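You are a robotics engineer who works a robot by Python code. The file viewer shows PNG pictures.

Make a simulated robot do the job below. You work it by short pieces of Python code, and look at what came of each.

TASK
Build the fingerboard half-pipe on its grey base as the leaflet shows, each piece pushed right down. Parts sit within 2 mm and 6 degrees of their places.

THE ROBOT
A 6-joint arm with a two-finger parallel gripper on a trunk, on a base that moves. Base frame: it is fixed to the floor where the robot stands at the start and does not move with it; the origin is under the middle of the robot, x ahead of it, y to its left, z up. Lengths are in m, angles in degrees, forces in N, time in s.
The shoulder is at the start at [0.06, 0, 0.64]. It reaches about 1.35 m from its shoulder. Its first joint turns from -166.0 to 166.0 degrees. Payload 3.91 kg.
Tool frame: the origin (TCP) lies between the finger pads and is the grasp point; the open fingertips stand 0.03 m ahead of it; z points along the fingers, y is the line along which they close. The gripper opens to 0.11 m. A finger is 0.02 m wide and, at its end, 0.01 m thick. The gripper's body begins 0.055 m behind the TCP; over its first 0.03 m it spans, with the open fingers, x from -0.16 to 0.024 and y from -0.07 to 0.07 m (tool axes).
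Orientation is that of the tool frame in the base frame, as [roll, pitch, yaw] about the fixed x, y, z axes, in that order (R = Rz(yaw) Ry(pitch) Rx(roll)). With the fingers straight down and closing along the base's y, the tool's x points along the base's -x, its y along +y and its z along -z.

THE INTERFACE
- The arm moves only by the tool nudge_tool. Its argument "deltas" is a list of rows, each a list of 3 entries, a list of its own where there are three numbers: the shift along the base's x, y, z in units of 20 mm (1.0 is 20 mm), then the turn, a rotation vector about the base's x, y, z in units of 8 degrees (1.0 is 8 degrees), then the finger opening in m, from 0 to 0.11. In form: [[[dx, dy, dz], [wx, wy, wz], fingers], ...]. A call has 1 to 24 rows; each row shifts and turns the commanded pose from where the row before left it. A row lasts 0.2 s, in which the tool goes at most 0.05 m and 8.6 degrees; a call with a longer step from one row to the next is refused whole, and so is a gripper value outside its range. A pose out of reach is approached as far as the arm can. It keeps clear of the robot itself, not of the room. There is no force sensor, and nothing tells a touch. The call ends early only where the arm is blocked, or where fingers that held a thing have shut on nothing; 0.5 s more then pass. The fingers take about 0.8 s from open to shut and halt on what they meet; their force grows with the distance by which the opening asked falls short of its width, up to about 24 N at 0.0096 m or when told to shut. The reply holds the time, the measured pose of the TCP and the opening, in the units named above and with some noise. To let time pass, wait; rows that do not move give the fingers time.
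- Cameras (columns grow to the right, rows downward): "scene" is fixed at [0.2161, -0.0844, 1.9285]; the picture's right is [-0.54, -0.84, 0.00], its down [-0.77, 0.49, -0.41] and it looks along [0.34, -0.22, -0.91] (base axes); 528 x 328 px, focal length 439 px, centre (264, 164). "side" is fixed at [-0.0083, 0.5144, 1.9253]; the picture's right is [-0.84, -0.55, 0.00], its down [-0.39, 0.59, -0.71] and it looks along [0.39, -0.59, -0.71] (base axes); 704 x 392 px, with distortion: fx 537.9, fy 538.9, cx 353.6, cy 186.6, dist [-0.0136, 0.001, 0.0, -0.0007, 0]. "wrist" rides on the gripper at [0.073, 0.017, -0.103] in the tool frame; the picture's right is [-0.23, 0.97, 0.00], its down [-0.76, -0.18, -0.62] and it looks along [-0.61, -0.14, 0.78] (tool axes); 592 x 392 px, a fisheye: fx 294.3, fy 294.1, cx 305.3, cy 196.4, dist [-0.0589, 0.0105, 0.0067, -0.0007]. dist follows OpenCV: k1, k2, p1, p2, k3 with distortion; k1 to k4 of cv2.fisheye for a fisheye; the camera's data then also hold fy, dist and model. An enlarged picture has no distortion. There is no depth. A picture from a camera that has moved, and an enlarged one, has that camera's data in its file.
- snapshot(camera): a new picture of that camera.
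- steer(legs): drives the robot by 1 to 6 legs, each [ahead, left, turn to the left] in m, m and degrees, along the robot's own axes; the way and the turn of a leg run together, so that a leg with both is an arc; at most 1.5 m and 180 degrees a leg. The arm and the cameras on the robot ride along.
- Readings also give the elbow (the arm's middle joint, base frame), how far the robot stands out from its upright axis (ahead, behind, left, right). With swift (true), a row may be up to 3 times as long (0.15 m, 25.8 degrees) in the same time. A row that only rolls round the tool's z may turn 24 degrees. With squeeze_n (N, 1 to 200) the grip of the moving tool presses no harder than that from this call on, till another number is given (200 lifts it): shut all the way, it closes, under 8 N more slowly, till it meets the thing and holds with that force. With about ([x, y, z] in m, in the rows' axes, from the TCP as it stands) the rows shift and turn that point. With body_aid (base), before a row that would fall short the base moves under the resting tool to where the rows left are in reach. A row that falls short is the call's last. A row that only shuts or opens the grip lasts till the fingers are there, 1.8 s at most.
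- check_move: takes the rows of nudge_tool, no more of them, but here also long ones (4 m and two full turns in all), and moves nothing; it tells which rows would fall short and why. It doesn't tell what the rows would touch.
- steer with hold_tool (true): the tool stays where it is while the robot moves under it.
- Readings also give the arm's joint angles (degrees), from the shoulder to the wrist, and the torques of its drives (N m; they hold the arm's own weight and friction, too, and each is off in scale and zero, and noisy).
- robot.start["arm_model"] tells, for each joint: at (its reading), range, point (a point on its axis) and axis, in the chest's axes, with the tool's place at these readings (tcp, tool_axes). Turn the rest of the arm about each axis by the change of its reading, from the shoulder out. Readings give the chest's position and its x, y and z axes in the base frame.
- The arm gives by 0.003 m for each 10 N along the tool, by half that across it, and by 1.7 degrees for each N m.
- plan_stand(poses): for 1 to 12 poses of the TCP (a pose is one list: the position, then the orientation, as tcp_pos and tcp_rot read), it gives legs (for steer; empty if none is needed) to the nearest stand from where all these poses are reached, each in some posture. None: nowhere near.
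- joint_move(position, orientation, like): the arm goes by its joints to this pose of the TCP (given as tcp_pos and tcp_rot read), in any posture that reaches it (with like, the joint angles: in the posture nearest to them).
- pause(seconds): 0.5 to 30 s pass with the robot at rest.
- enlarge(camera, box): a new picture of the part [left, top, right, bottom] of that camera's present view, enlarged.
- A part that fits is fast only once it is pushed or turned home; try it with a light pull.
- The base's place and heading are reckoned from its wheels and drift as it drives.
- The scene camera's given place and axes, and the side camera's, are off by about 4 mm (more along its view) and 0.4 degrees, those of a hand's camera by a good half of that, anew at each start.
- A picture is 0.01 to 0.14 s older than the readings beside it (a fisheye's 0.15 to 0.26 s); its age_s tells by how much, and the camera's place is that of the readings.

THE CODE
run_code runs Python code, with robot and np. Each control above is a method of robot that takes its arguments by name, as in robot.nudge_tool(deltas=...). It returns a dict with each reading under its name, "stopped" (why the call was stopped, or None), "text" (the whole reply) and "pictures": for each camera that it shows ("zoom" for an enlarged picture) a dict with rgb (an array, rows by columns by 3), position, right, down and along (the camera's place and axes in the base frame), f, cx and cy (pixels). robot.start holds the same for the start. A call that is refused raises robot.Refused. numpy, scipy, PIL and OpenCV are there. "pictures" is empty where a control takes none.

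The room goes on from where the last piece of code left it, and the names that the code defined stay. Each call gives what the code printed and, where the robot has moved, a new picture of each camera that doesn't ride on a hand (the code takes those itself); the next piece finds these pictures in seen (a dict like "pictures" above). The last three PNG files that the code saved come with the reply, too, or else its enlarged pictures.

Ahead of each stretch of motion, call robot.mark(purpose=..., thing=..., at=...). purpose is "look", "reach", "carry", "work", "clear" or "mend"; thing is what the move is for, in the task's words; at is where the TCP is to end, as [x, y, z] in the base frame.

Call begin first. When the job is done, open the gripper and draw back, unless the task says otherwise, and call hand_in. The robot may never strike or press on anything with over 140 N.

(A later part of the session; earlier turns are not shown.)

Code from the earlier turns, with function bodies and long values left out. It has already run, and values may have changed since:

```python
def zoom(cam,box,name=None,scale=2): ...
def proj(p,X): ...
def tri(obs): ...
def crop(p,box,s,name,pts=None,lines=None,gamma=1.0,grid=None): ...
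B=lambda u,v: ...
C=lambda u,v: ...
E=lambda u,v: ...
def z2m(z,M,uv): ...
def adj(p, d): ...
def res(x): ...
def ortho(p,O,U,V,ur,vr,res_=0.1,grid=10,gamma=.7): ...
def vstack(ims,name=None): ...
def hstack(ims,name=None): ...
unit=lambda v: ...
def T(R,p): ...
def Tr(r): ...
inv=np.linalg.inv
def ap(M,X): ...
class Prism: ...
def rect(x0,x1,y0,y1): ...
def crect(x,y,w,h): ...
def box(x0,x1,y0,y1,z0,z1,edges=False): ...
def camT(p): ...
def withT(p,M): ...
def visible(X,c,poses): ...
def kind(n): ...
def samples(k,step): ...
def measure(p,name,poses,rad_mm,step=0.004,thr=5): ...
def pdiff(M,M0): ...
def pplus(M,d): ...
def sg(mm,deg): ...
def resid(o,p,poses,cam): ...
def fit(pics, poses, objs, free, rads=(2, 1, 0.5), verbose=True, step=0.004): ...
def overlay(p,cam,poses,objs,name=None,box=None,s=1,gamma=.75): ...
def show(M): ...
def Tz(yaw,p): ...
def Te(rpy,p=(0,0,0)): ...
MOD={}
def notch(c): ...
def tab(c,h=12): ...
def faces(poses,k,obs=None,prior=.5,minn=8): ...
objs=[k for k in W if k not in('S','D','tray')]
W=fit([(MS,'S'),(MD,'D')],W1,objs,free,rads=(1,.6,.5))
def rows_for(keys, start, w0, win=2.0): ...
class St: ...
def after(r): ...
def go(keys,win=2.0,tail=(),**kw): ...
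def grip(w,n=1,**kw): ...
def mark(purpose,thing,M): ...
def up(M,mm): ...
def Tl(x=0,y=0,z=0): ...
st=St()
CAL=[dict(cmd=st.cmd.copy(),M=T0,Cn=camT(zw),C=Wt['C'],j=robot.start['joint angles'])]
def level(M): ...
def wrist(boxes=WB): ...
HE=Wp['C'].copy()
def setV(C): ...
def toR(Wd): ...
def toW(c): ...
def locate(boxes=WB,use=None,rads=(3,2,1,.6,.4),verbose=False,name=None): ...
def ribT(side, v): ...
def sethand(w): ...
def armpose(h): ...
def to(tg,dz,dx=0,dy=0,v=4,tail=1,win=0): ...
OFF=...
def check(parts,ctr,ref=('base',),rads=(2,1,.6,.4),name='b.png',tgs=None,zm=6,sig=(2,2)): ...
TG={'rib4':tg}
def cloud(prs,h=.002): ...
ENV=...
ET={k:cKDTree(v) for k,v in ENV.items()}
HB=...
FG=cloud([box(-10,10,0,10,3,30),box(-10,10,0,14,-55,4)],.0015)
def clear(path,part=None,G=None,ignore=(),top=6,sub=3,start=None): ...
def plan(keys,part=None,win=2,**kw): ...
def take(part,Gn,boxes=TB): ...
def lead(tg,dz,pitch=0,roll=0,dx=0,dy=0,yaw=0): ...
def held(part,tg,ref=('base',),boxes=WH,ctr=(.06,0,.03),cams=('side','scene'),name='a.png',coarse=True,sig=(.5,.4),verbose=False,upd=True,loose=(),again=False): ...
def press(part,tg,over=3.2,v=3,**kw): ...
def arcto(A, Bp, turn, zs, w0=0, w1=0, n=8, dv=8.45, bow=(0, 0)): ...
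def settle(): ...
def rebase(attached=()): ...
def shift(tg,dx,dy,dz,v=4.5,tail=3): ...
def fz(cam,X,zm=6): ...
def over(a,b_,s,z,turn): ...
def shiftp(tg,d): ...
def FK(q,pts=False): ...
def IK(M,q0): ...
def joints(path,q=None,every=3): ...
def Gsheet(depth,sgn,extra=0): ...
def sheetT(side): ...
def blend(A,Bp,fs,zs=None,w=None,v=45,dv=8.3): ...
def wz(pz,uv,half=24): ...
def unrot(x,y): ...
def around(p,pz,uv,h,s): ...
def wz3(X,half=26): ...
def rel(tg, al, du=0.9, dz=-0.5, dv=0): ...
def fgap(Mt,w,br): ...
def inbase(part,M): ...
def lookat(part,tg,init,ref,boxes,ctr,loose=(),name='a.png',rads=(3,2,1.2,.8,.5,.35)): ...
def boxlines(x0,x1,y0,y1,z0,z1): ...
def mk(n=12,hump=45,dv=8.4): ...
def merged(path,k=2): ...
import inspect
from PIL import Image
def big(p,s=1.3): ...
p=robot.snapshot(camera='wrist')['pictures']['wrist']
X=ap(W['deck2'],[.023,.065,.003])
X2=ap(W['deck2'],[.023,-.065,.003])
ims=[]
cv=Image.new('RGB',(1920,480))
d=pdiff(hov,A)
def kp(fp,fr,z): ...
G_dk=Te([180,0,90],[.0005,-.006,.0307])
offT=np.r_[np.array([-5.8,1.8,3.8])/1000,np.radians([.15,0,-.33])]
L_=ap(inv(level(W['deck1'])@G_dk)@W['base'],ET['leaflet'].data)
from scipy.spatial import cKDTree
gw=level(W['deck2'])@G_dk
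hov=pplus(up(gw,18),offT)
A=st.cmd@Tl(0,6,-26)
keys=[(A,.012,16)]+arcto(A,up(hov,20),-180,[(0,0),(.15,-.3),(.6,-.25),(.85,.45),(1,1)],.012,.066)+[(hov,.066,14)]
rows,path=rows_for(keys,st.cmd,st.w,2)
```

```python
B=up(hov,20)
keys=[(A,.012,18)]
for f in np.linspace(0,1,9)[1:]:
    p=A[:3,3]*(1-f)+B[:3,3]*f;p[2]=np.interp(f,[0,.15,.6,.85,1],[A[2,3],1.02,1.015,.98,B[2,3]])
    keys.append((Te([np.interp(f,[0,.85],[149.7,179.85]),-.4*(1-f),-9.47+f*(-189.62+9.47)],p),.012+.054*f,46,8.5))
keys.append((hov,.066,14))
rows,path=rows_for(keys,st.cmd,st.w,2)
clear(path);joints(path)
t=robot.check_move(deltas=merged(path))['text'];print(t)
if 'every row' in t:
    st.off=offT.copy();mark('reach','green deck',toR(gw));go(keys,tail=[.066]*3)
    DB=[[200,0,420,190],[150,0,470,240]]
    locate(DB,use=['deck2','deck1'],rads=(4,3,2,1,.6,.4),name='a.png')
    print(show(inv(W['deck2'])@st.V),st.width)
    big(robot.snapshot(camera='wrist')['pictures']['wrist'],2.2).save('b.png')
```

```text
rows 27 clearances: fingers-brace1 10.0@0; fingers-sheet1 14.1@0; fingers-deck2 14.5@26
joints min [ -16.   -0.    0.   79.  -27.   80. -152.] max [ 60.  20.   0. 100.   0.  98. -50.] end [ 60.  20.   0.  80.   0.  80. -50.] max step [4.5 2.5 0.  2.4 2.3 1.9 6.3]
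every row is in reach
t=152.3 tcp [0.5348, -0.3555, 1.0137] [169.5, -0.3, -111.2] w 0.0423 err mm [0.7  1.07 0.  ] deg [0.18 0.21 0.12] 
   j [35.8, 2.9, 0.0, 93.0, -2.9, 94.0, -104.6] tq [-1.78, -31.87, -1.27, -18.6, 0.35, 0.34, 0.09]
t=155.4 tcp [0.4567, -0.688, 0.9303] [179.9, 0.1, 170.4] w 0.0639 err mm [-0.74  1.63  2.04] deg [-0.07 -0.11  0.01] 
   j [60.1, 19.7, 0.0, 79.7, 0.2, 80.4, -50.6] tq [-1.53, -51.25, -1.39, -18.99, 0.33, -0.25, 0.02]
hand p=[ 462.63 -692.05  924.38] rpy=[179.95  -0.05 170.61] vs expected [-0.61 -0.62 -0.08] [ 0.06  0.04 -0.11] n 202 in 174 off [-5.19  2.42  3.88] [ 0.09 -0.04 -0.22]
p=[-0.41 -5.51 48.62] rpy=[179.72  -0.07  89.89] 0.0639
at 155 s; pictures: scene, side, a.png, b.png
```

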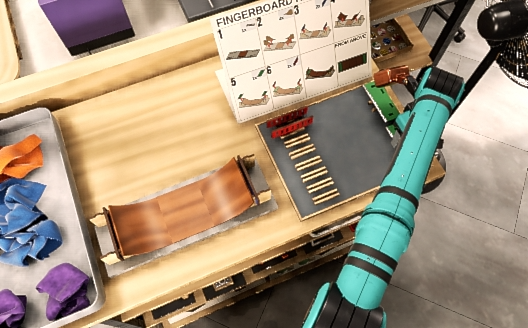

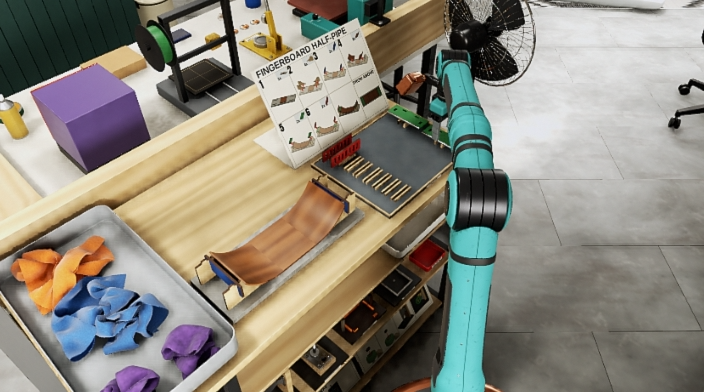

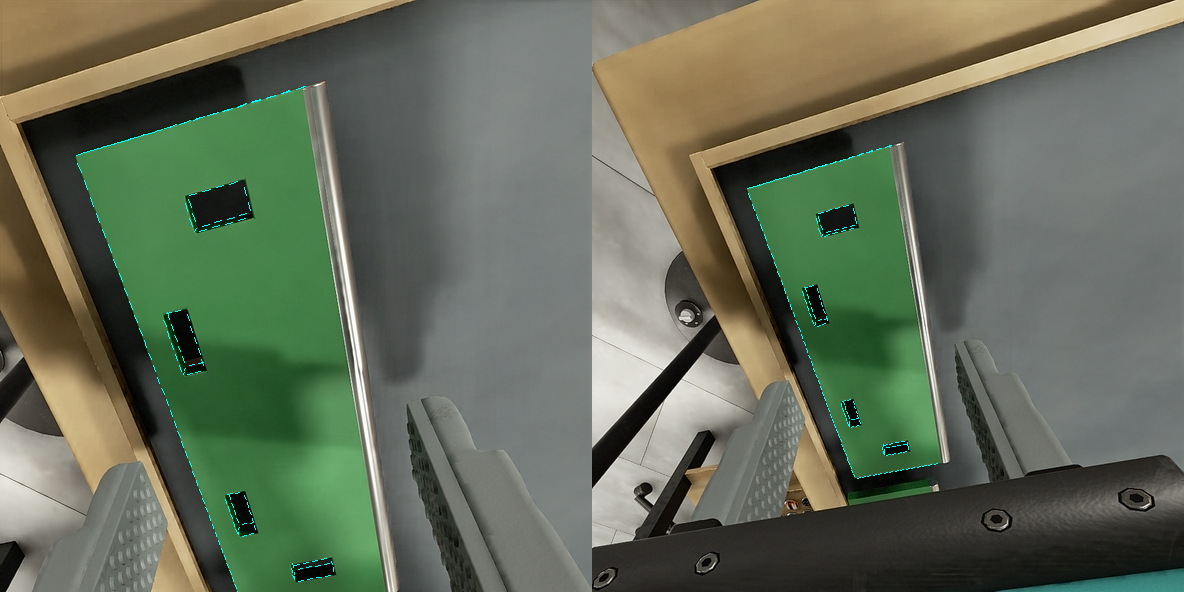

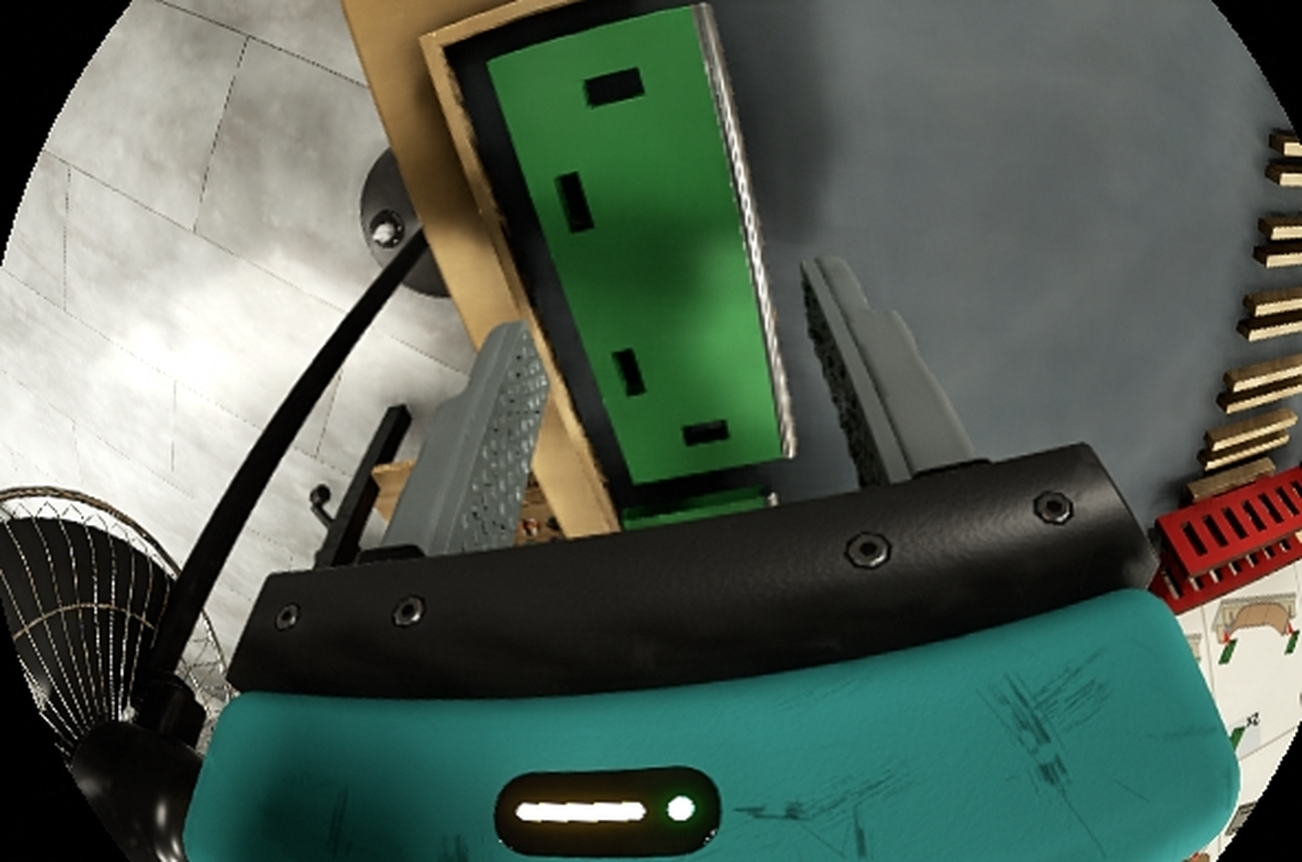

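```python
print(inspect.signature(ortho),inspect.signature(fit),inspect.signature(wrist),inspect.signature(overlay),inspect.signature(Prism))
import cv2
def orth(p,C,F,xr,yr,s=20):
    xs=np.arange(xr[0]*s,xr[1]*s)/s;ys=np.arange(yr[0]*s,yr[1]*s)/s
    XX,YY=np.meshgrid(xs,ys);P=ap(F,np.c_[XX.ravel(),YY.ravel(),0*XX.ravel()]/1000)
    uv=proj(withT(p,C),P).reshape(*XX.shape,2).astype(np.float32)
    return cv2.remap(p['rgb'],uv[...,0]-PO,uv[...,1]-PO,cv2.INTER_CUBIC)
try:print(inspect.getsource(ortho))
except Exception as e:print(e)
import dis
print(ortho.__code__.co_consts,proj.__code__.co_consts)
z1=zoom('wrist',[240,0,340,70]);big(z1,2).save('a.png')
z2=zoom('wrist',[200,100,400,180]);big(z2,2).save('b.png')
```

```text
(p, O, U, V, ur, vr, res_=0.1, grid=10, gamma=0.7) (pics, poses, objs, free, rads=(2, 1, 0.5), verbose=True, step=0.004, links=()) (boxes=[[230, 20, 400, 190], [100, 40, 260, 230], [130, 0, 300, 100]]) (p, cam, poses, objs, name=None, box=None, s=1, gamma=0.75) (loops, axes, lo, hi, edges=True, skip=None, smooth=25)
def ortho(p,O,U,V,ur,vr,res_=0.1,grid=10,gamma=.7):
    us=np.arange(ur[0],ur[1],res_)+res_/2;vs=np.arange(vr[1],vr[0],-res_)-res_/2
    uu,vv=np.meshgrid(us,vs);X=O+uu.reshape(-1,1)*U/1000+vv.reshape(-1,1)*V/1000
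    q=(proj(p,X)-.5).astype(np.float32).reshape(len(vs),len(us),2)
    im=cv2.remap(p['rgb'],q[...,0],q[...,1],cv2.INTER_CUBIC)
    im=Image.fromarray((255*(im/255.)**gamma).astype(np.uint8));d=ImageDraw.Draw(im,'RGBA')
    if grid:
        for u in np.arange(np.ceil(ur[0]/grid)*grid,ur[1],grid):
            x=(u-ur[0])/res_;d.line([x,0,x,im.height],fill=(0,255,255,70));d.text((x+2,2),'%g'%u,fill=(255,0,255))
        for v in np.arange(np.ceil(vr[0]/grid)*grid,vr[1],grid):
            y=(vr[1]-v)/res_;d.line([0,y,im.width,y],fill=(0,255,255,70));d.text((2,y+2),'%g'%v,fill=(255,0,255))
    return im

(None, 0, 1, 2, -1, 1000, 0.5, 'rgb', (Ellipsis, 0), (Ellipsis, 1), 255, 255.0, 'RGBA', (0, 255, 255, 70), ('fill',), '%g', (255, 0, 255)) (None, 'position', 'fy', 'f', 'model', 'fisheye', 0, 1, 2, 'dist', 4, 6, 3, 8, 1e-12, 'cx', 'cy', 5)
at 155 s; pictures: a.png, b.png
```

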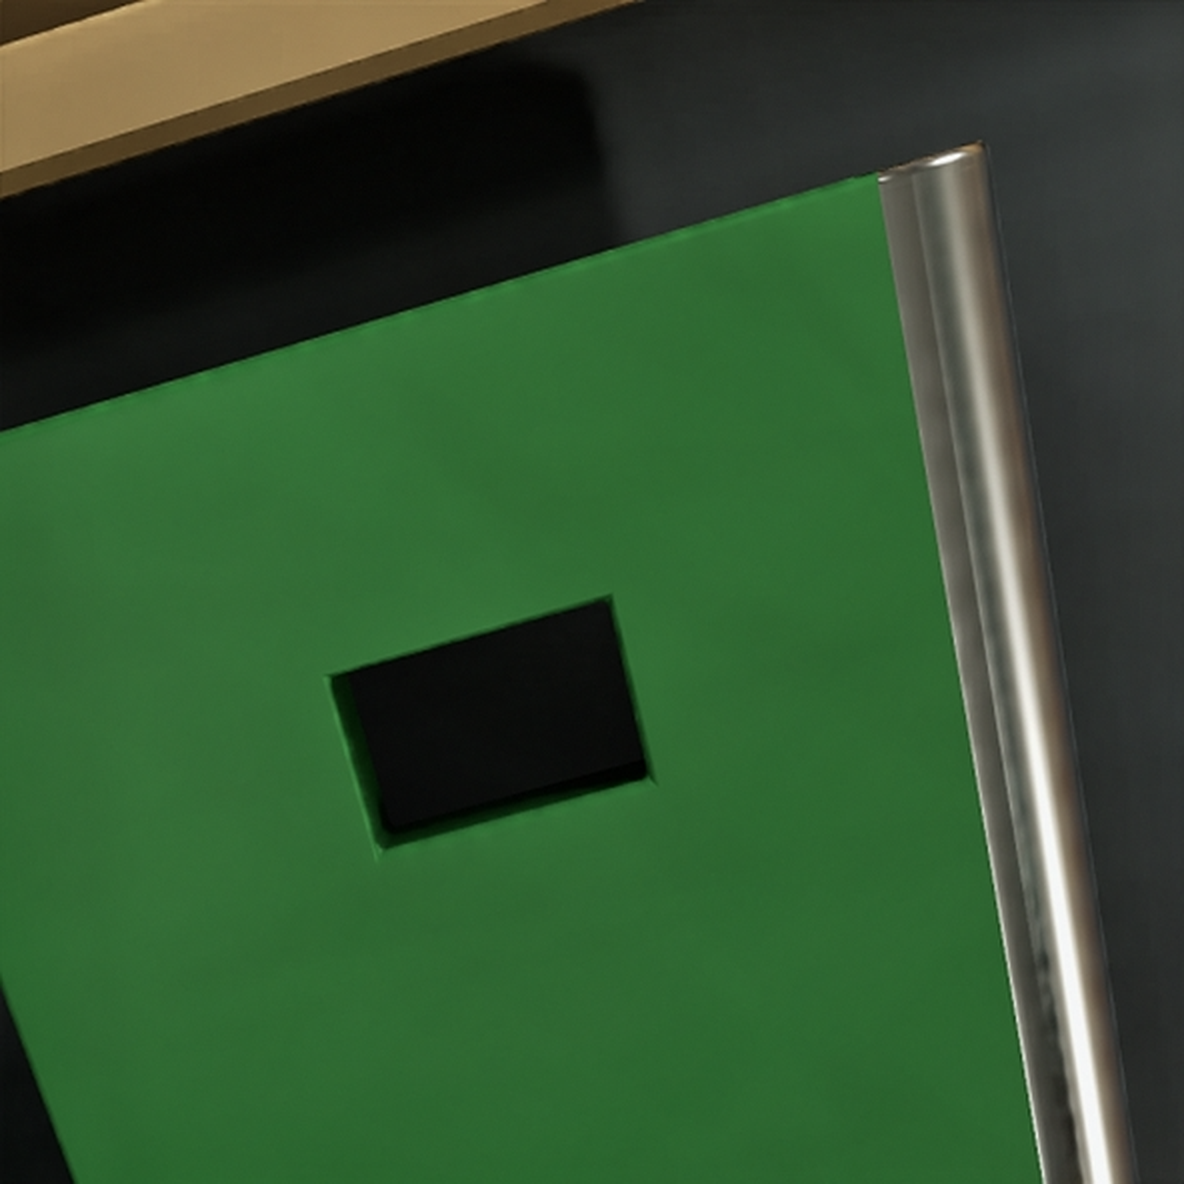

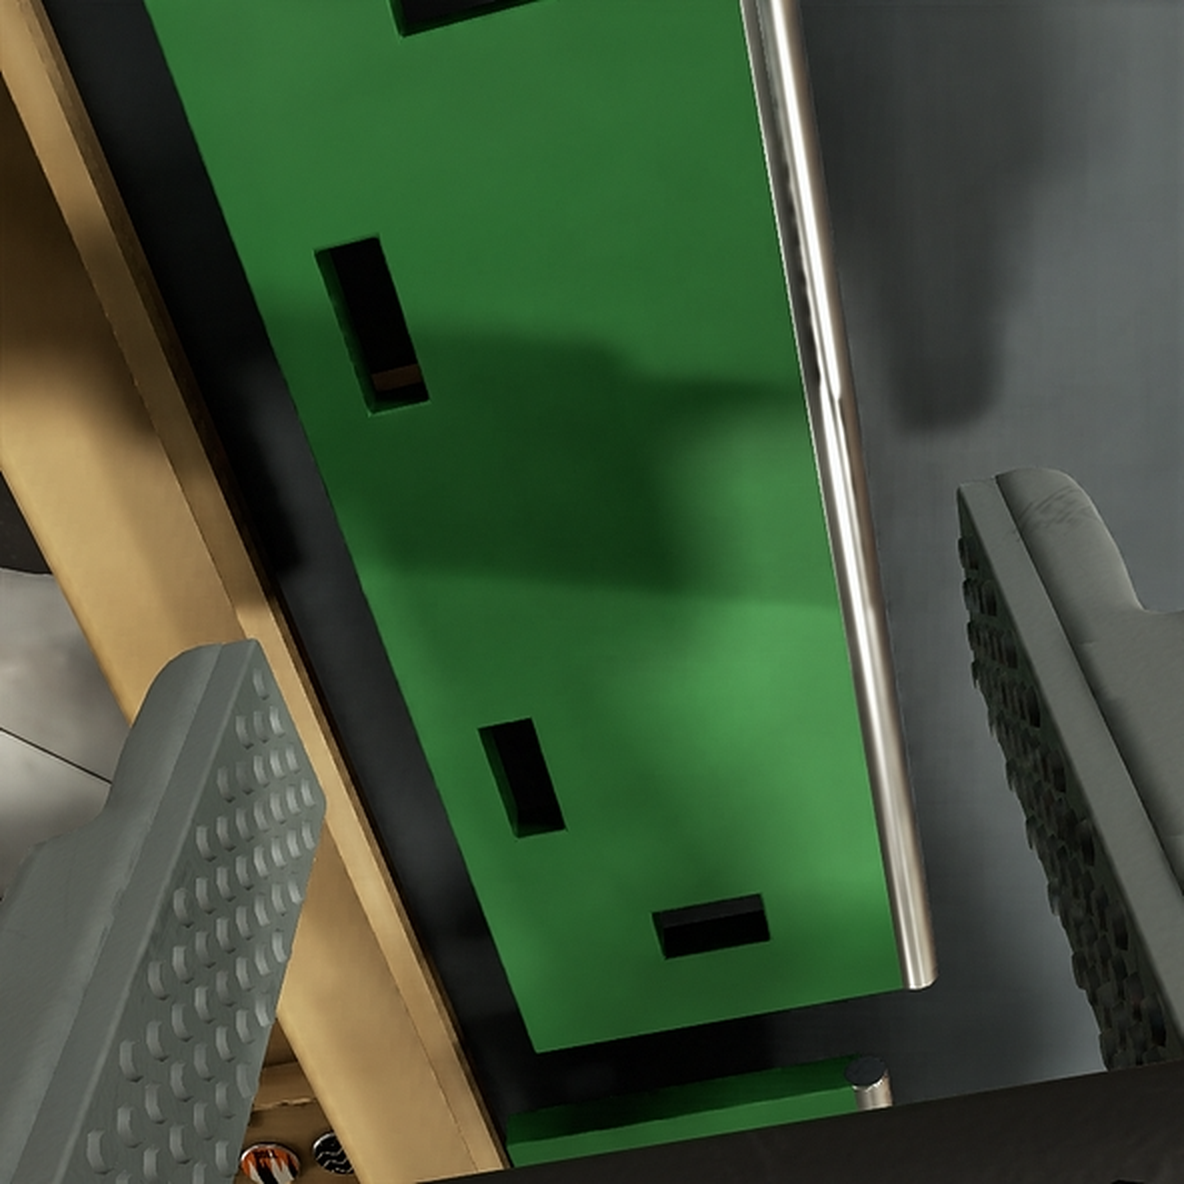

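```python
C=st.Wt['C'];F=W['deck2']
def oh(p,C,F,z,xr,yr,res=.05,grid=2):return ortho(withT(p,C),ap(F,[0,0,z/1000]),F[:3,0],F[:3,1],xr,yr,res,grid)
a=oh(z1,C,F,6,(-28,30),(42,68),.04,2);a.save('a.png')
b=oh(z2,C,F,6,(-28,30),(-68,40),.09,5)
F1=W['deck1'];c=ortho(withT(z2,C),ap(F1,[0,.065,0]),F1[:3,0],F1[:3,2],(14,30),(-4,12),.03,2)
hstack([b,c],'b.png')
```

```text
at 155 s; pictures: a.png, b.png
```

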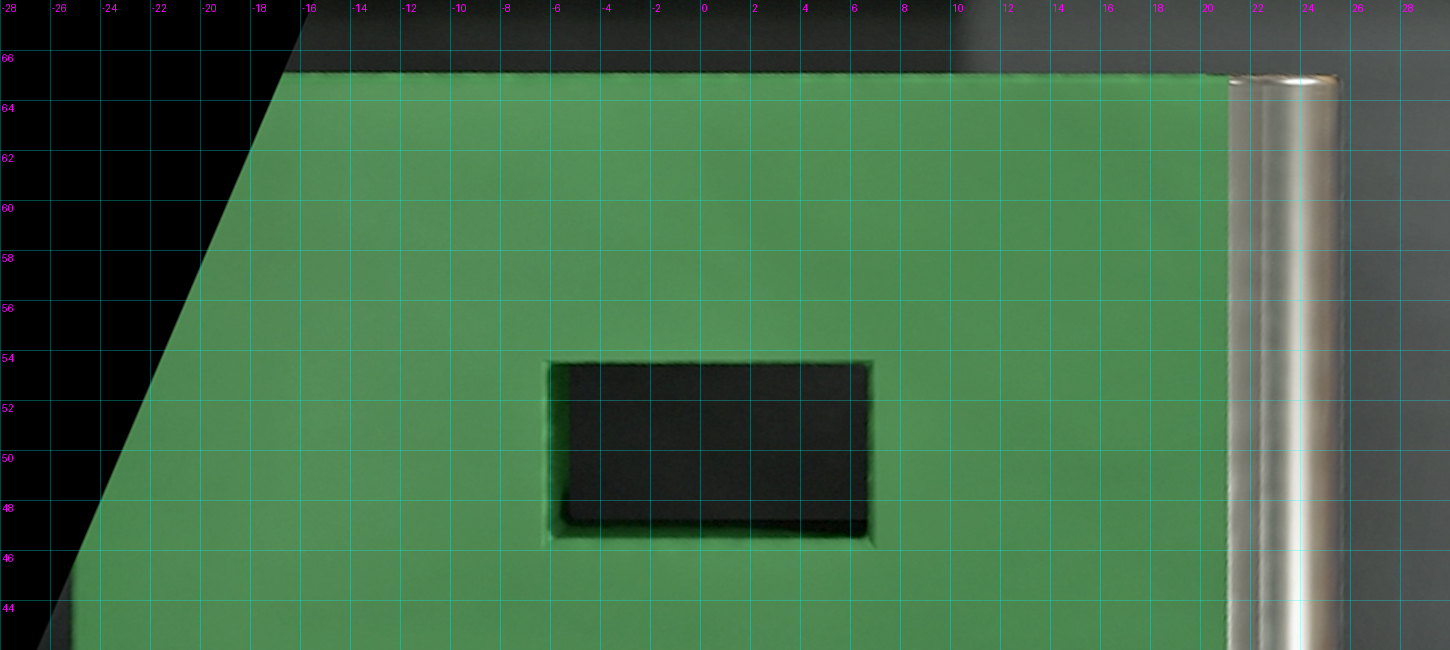

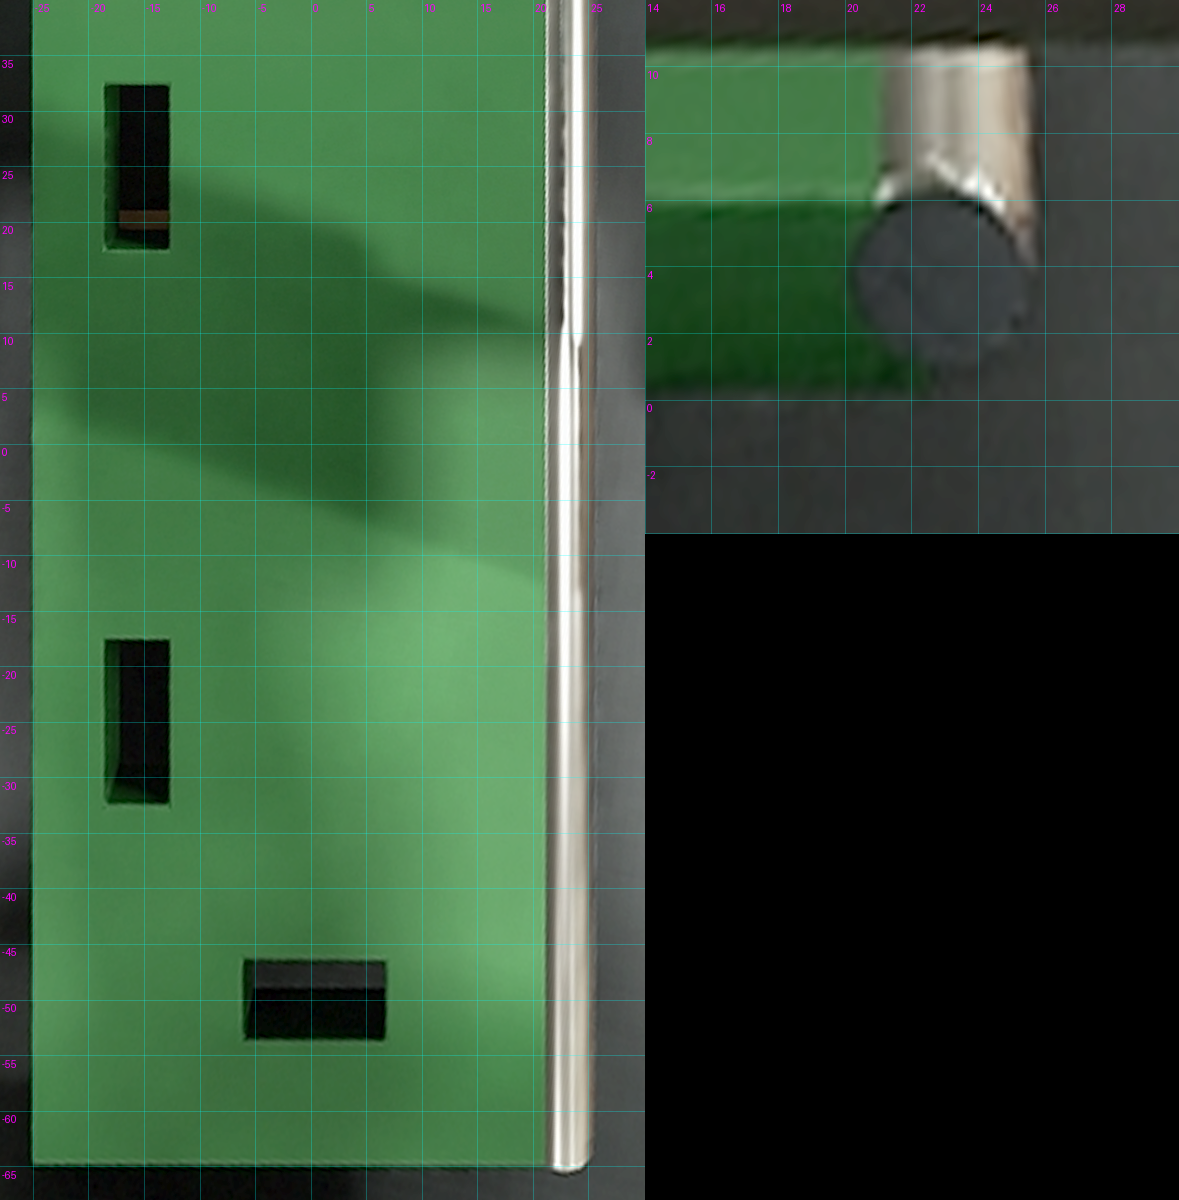

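```python
print(MOD['deck'][0].loops[0])
def rc(x0,x1,y0,y1):return np.array([[x0,y0],[x1,y0],[x1,y1],[x0,y1]],float)
old=MOD['deck']
new=[Prism([rc(-25.5,20.75,-65,65),rc(-6.4,6.4,46.55,53.45),rc(-6.4,6.4,-53.45,-46.55),rc(-18.9,-13.1,17.6,32.4),rc(-18.9,-13.1,-32.4,-17.6)],(0,1,2),0,6),Prism([rc(20.75,25,-65,65)],(0,1,2),0,5.8,edges=False)]
print(new[0].A[:4],new[0].hi)
assert abs(new[0].hi-.006)<1e-6 and abs(new[0].A[0,0]+.0255)<1e-6
MOD['deck']=new
locate(DB,use=['deck2'],rads=(2,1,.6,.4),name='a.png')
print(show(inv(W['deck2'])@st.V))
G_dk=Te([180,0,90],[-.0005,-.006,.0308])
d=(G_dk[:3,3]-(inv(W['deck2'])@st.V)[:3,3])*1000;print(d)
go([(shiftp(W['deck2'],d),st.w,7)],win=0,tail=[st.w]*3)
locate(DB,use=['deck2'],rads=(3,2,1,.6,.4),name='a.png')
print(show(inv(W['deck2'])@st.V))
```

```text
[[-0.025 -0.065]
 [ 0.023 -0.065]
 [ 0.023  0.065]
 [-0.025  0.065]]
[[-0.0255 -0.065 ]
 [ 0.0208 -0.065 ]
 [ 0.0208  0.065 ]
 [-0.0255  0.065 ]] 0.006
hand p=[ 462.69 -692.18  924.51] rpy=[-179.75   -0.17  170.59] vs expected [ 0.06 -0.13  0.13] [-0.28  0.16 -0.01] n 253 in 242 off [-5.25  2.55  3.75] [ 0.37 -0.21 -0.21]
p=[-0.53 -5.59 48.75] rpy=[-179.98   -0.18   89.88]
[  0.0301  -0.4122 -17.9466]
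t=156.7 tcp [0.4587, -0.6896, 0.9128] [179.9, 0.1, 170.4] w 0.0639 err mm [0.85 0.14 2.49] deg [-0.07 -0.11  0.01] 
   j [60.1, 20.0, 0.0, 81.2, 0.2, 78.7, -50.6] tq [-1.04, -50.2, -0.97, -19.36, 0.36, -0.14, 0.09]
hand p=[ 463.34 -692.04  907.24] rpy=[-179.41   -0.06  170.64] vs expected [0.25 0.25 0.67] [-0.35 -0.05  0.05] n 217 in 213 off [-5.49  2.3   3.08] [ 0.72 -0.16 -0.26]
p=[-0.22 -6.2  31.47] rpy=[-179.64   -0.08   89.93]
at 157 s; pictures: scene, side, a.png
```

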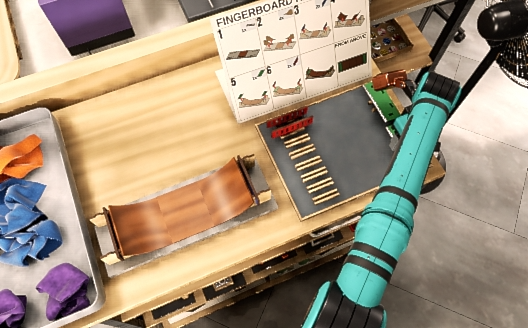

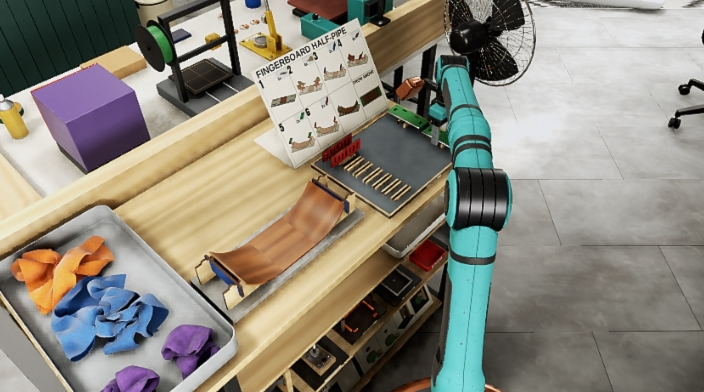

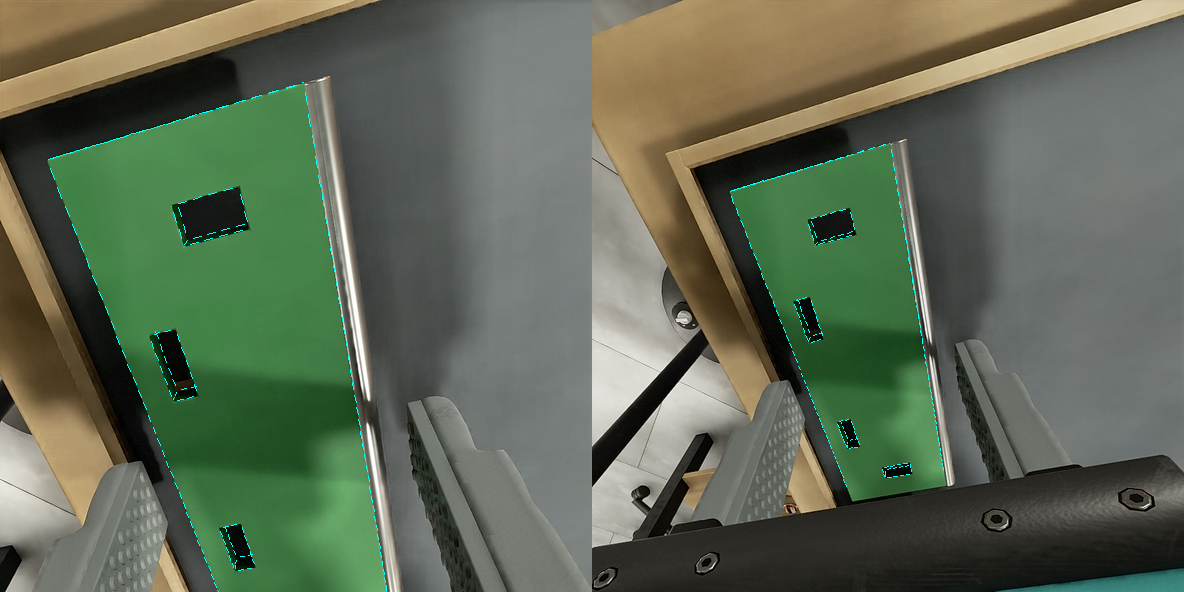

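```python
st.off=np.r_[np.array([-5.5,2.1,3.1])/1000,np.radians([.15,-.05,-.28])];OFF['tray171']=st.off.copy()
Gpre=inv(W['deck2'])@st.V
grip(0.0)
settle()
o=st.off.copy();locate(DB,use=['deck2'],rads=(3,2,1,.6,.4),name='a.png');st.off=o
print(show(inv(W['deck2'])@st.V))
```

```text
t=157.8 tcp [0.4586, -0.6889, 0.9131] [179.9, -0.1, 170.4] w 0.0502 err mm [0.75 0.84 2.79] deg [-0.03  0.08  0.02] 
   j [60.1, 20.0, 0.0, 81.1, 0.1, 78.8, -50.5] tq [-3.81, -48.79, -0.92, -18.23, 0.79, 0.0, 0.11]
t=158.3 tcp [0.4587, -0.6889, 0.913] [179.9, -0.1, 170.4] w 0.0502 err mm [0.85 0.84 2.69] deg [-0.03  0.08  0.02] 
   j [60.1, 20.0, 0.0, 81.1, 0.0, 78.8, -50.5] tq [-4.32, -48.98, -0.86, -17.63, 0.86, -0.11, 0.12]
hand p=[ 463.4  -691.78  907.15] rpy=[-179.79   -0.07  171.16] vs expected [ 0.05  0.06 -0.07] [-0.19  0.06  0.5 ] n 209 in 204 off [-5.55  2.04  3.17] [ 0.35 -0.11 -0.78]
p=[ 0.05 -6.22 31.38] rpy=[179.98  -0.09  90.45]
at 158 s; pictures: scene, side, a.png
```

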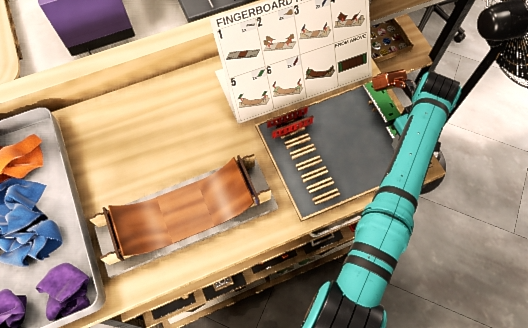

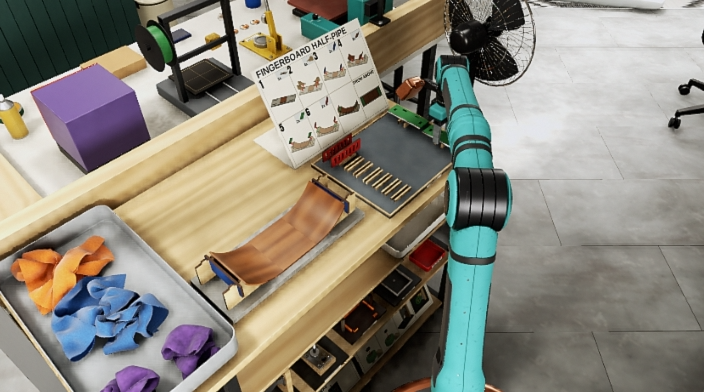

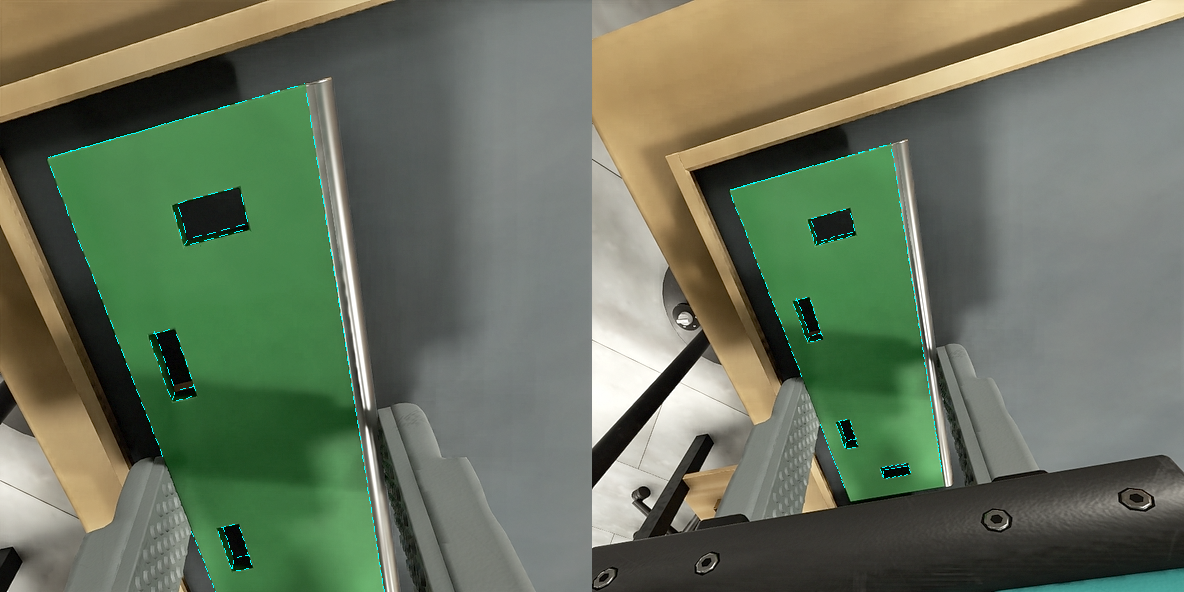

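```python
st.G=inv(W['deck2'])@st.V;objs.remove('deck2')
st.key=np.array([[0,.05,0],[0,-.05,0]])
TG['deck2']=ribT(-1,0)@Tl(23,0,64);tg=over('rib3','rib4',23,64,0)
print(show(tg),show(inv(TG['deck2'])@tg))
A=st.cmd.copy();st.off=OFF['R171'].copy();H=lead(tg,10.5)
keys=[(up(A,8),0,5),(up(A,30),0,16)]+blend(A,H,[(.2,.3,65),(.6,.8,50),(.93,1,22)],w=0,v=38)+[(up(H,8),0,16),(H,0,8)]
rows,path=rows_for(keys,st.cmd,st.w,2);clear(path,'deck2',st.G);joints(path)
for M,w in path:print(np.round(M[:3,3]*1000))
```

```text
p=[ 580.38 -289.04  934.45] rpy=[ 0.    0.   80.86] p=[-0.41 -0.33  0.3 ] rpy=[ 0.  0. -0.]
rows 19 clearances: part-rib4 4.5@18; part-rib3 4.8@18; part-sheet2 9.7@18; part-brace2 11.1@18; part-tray 12.2@0; fingers-brace2 12.5@18
joints min [ 29.   0.   0.  79.   0.  79. -50.] max [ 60.  20.   0.  99.   0.  84. -20.] end [ 29.   0.   0.  99.   0.  80. -20.] max step [3.2 2.2 0.  2.3 0.  1.3 3.2]
[ 458. -690.  912.]
[ 458. -690.  916.]
[ 458. -690.  925.]
[ 460. -683.  940.]
[ 467. -661.  958.]
[ 476. -631.  976.]
[ 486. -598.  988.]
[ 497. -564.  993.]
[ 508. -528.  996.]
[ 519. -493.  999.]
[ 530. -458. 1001.]
[ 541. -422. 1001.]
[ 552. -387. 1000.]
[ 563. -352.  999.]
[ 572. -322.  996.]
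[ 578. -302.  993.]
[ 581. -292.  987.]
[ 582. -289.  982.]
[ 582. -289.  980.]
at 158 s; pictures: none, as the robot has not moved
```

```python
mark('carry','green deck',lead(tg,0));go(keys,tail=[0]*3)
DH=[[200,0,420,190],[120,0,460,150],[250,0,520,230],[100,40,300,260]]
RR=('base','rib3','rib4','brace2','sheet2')
held('deck2',tg,ref=RR,boxes=DH,ctr=(0,0,0),sig=(1,1))
big(st.pf[0],2).save('b.png')
```

```text
t=162.8 tcp [0.5846, -0.2877, 0.9823] [179.7, 0.0, 171.0] w 0.0498 err mm [2.28 1.07 2.16] deg [ 0.1  -0.08  0.04] 
   j [28.9, 0.1, 0.0, 99.3, 0.4, 80.6, -20.0] tq [-1.59, -28.55, -0.79, -19.69, 0.2, -0.26, 0.02]
hand vs expected [2.24 1.74 0.83] [-0.42  0.02 -0.06] off [-6.44 -0.54  2.97] [ 0.58 -0.07 -0.29] C.ref 413/476 C.part 335/366 D.ref 159/164 D.part 60/84 S.ref 18/18
  tool in part p=[-0.68 -6.26 31.66] rpy=[178.5   -0.3   90.38]
  PART in target p=[ 1.74 -2.04 11.02] rpy=[-0.27  1.9   0.01] keys [[1.72, -2.04, 10.78], [1.76, -2.04, 11.26]]
Traceback (most recent call last):
  File "code107", line 5, in <module>
    big(st.pf[0],2).save('b.png')
    ~~~^^^^^^^^^^^^
  File "code97", line 4, in big
    im=Image.fromarray(p['rgb']);return im.resize((int(im.width*s),int(im.height*s)),Image.LANCZOS)
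                       ~^^^^^^^
TypeError: tuple indices must be integers or slices, not str
at 163 s; pictures: scene, side, a.png
```

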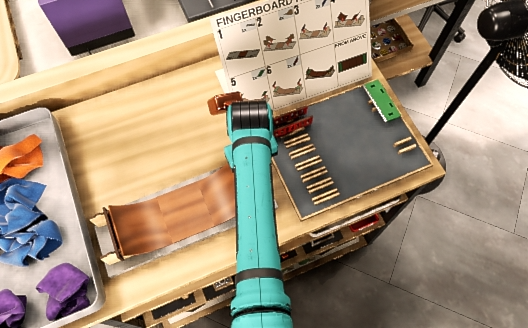

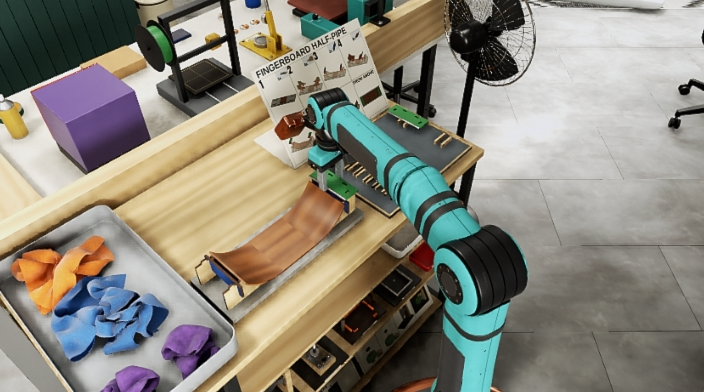

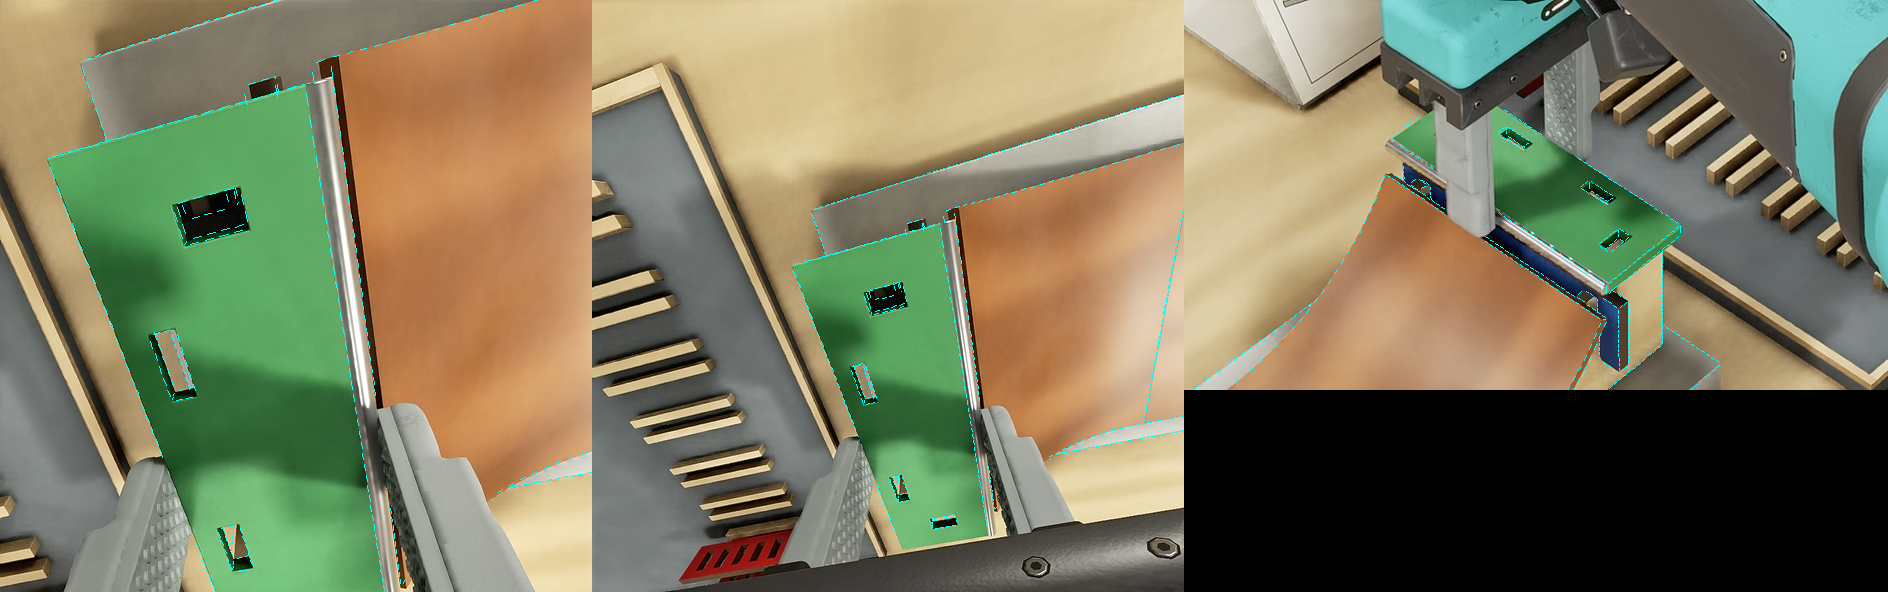

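```python
go([(lead(tg,7.4),0,3)],win=0,tail=[0]*3)
held('deck2',tg,ref=RR,boxes=DH,ctr=(0,0,0),sig=(1,1))
big(zoom('wrist',[245,10,315,70]),1.5).save('b.png')
```

```text
t=163.9 tcp [0.5814, -0.289, 0.9788] [177.8, 0.0, 170.9] w 0.0498 err mm [1.38 2.24 2.32] deg [ 0.06 -0.33 -0.05] 
   j [29.8, 0.2, 0.0, 99.5, 2.1, 80.9, -21.1] tq [-1.38, -28.6, -1.48, -19.32, 0.21, -0.23, 0.03]
hand vs expected [0.38 2.29 2.27] [-1.11 -0.1   0.07] off [-6.82 -2.83  0.7 ] [ 1.69  0.02 -0.36] C.ref 401/472 C.part 351/367 D.ref 153/160 D.part 53/59 S.ref 19/19
  tool in part p=[-0.13 -6.14 31.28] rpy=[179.63  -0.05  90.43]
  PART in target p=[ 1.81 -0.14 10.05] rpy=[-0.01 -0.06  0.02] keys [[1.79, -0.14, 10.04], [1.83, -0.14, 10.06]]
at 164 s; pictures: scene, side, a.png, b.png
```

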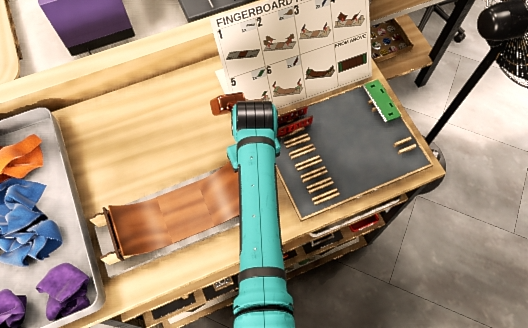

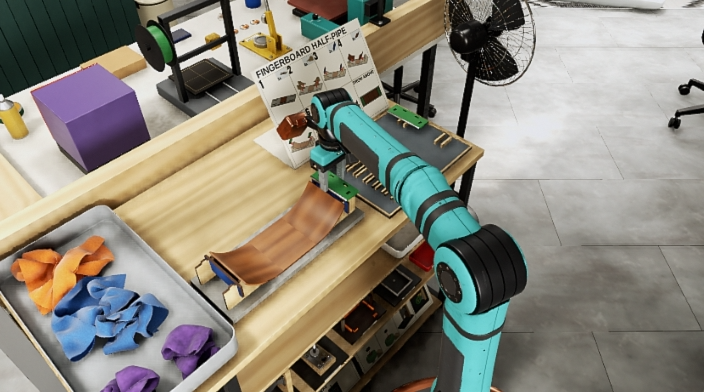

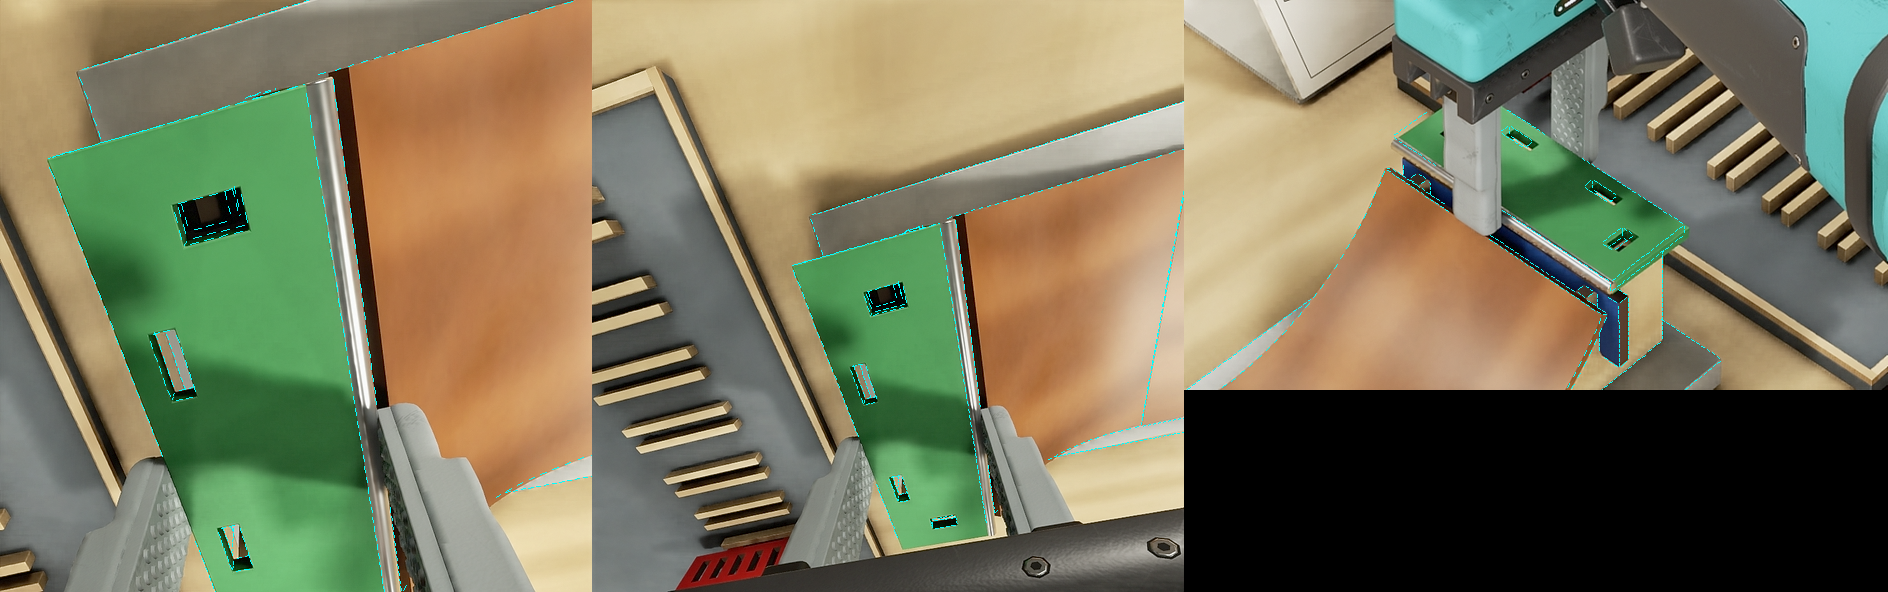

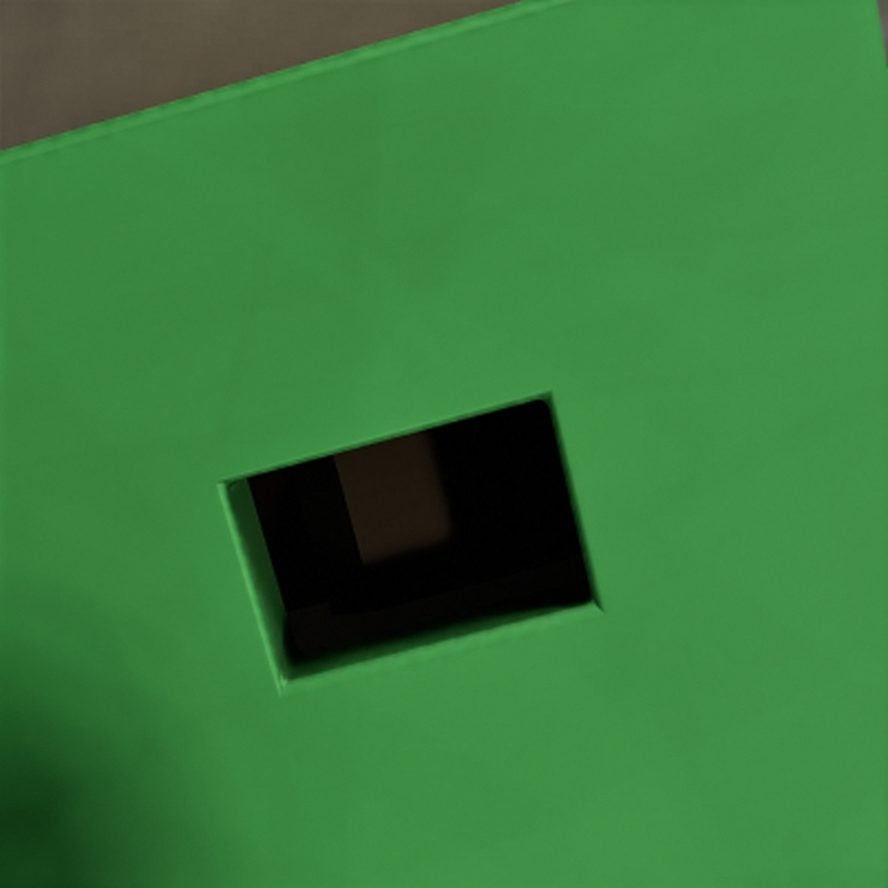

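```python
def inhand(part,G0,wp,rads=(2,1,.6,.4,.3),s=(1,1)):
    sethand(st.width);Wt={'hand':np.eye(4),'C':HE.copy(),part:inv(G0)}
    Wt=dict(W,**Wt);Wt=fit([(p,'C') for p in wp],Wt,[part],{part:(Wt[part],sg(*s))},rads=rads,verbose=False)
    rr=np.concatenate([abs(resid(o,p,Wt,c)[0])/o['sig'] for o,p,c in fit.obs]);print('in hand',show(inv(Wt[part])),(rr<2).sum(),len(rr));return inv(Wt[part])
G0=Te([179.98,-.09,90.45],[.00005,-.00622,.03138])
G1=inhand('deck2',G0,st.wp)
print('cmd',show(st.cmd),'meas',show(st.M))
for c in CAL[-14:]:
    d=pdiff(c['M'],c['C']@inv(HE));print(np.round(c['M'][:3,3],3),np.round(d[:3]*1000,2),np.round(np.degrees(d[3:]),2))
def orient(z):
    im=Image.fromarray((255*(z['rgb']/255.)**.45).astype(np.uint8));return im.resize((im.width*2,im.height*2),Image.BICUBIC)
orient(zoom('wrist',[245,0,345,60])).save('b.png')
```

```text
in hand p=[-0.08 -6.14 31.26] rpy=[179.73  -0.05  90.42] 353 371
cmd p=[ 580.02 -291.24  976.48] rpy=[177.91  -0.32 170.95] meas p=[ 581.4 -289.   978.8] rpy=[177.8   0.  170.9]
[ 0.579 -0.26   0.96 ] [-4.21  3.99  5.85] [-0.03  0.12 -0.12]
[ 0.58  -0.26   0.961] [-4.67  3.72  7.48] [ 0.03  0.04 -0.24]
[ 0.518 -0.577  0.913] [-5.49  1.76  6.42] [ 0.22  0.22 -0.11]
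[ 0.547 -0.582  0.901] [-3.98  2.26  6.63] [ 0.25  0.22 -0.1 ]
[0.633 0.061 0.974] [-5.94  1.82  5.98] [-0.04 -0.22 -0.23]
[0.631 0.06  0.967] [-5.57  1.15  6.26] [ 0.01 -0.2  -0.23]
[0.631 0.06  0.963] [-6.13  1.96  5.17] [-0.03 -0.15 -0.14]
[0.632 0.059 0.961] [-5.08  1.85  4.93] [-0.07 -0.15 -0.13]
[ 0.457 -0.688  0.93 ] [-5.93  4.05  5.92] [ 0.02 -0.16 -0.21]
[ 0.457 -0.688  0.93 ] [-5.99  4.18  5.79] [ 0.31 -0.32 -0.19]
[ 0.459 -0.69   0.913] [-4.64  2.44  5.56] [ 0.66 -0.27 -0.24]
[ 0.459 -0.689  0.913] [-4.7   2.88  5.85] [ 0.31 -0.02 -0.76]
[ 0.585 -0.288  0.982] [-4.16  0.54  5.14] [ 0.69 -0.15 -0.25]
[ 0.581 -0.289  0.979] [-5.44 -0.6   3.02] [ 1.75 -0.31 -0.41]
at 164 s; pictures: b.png
```

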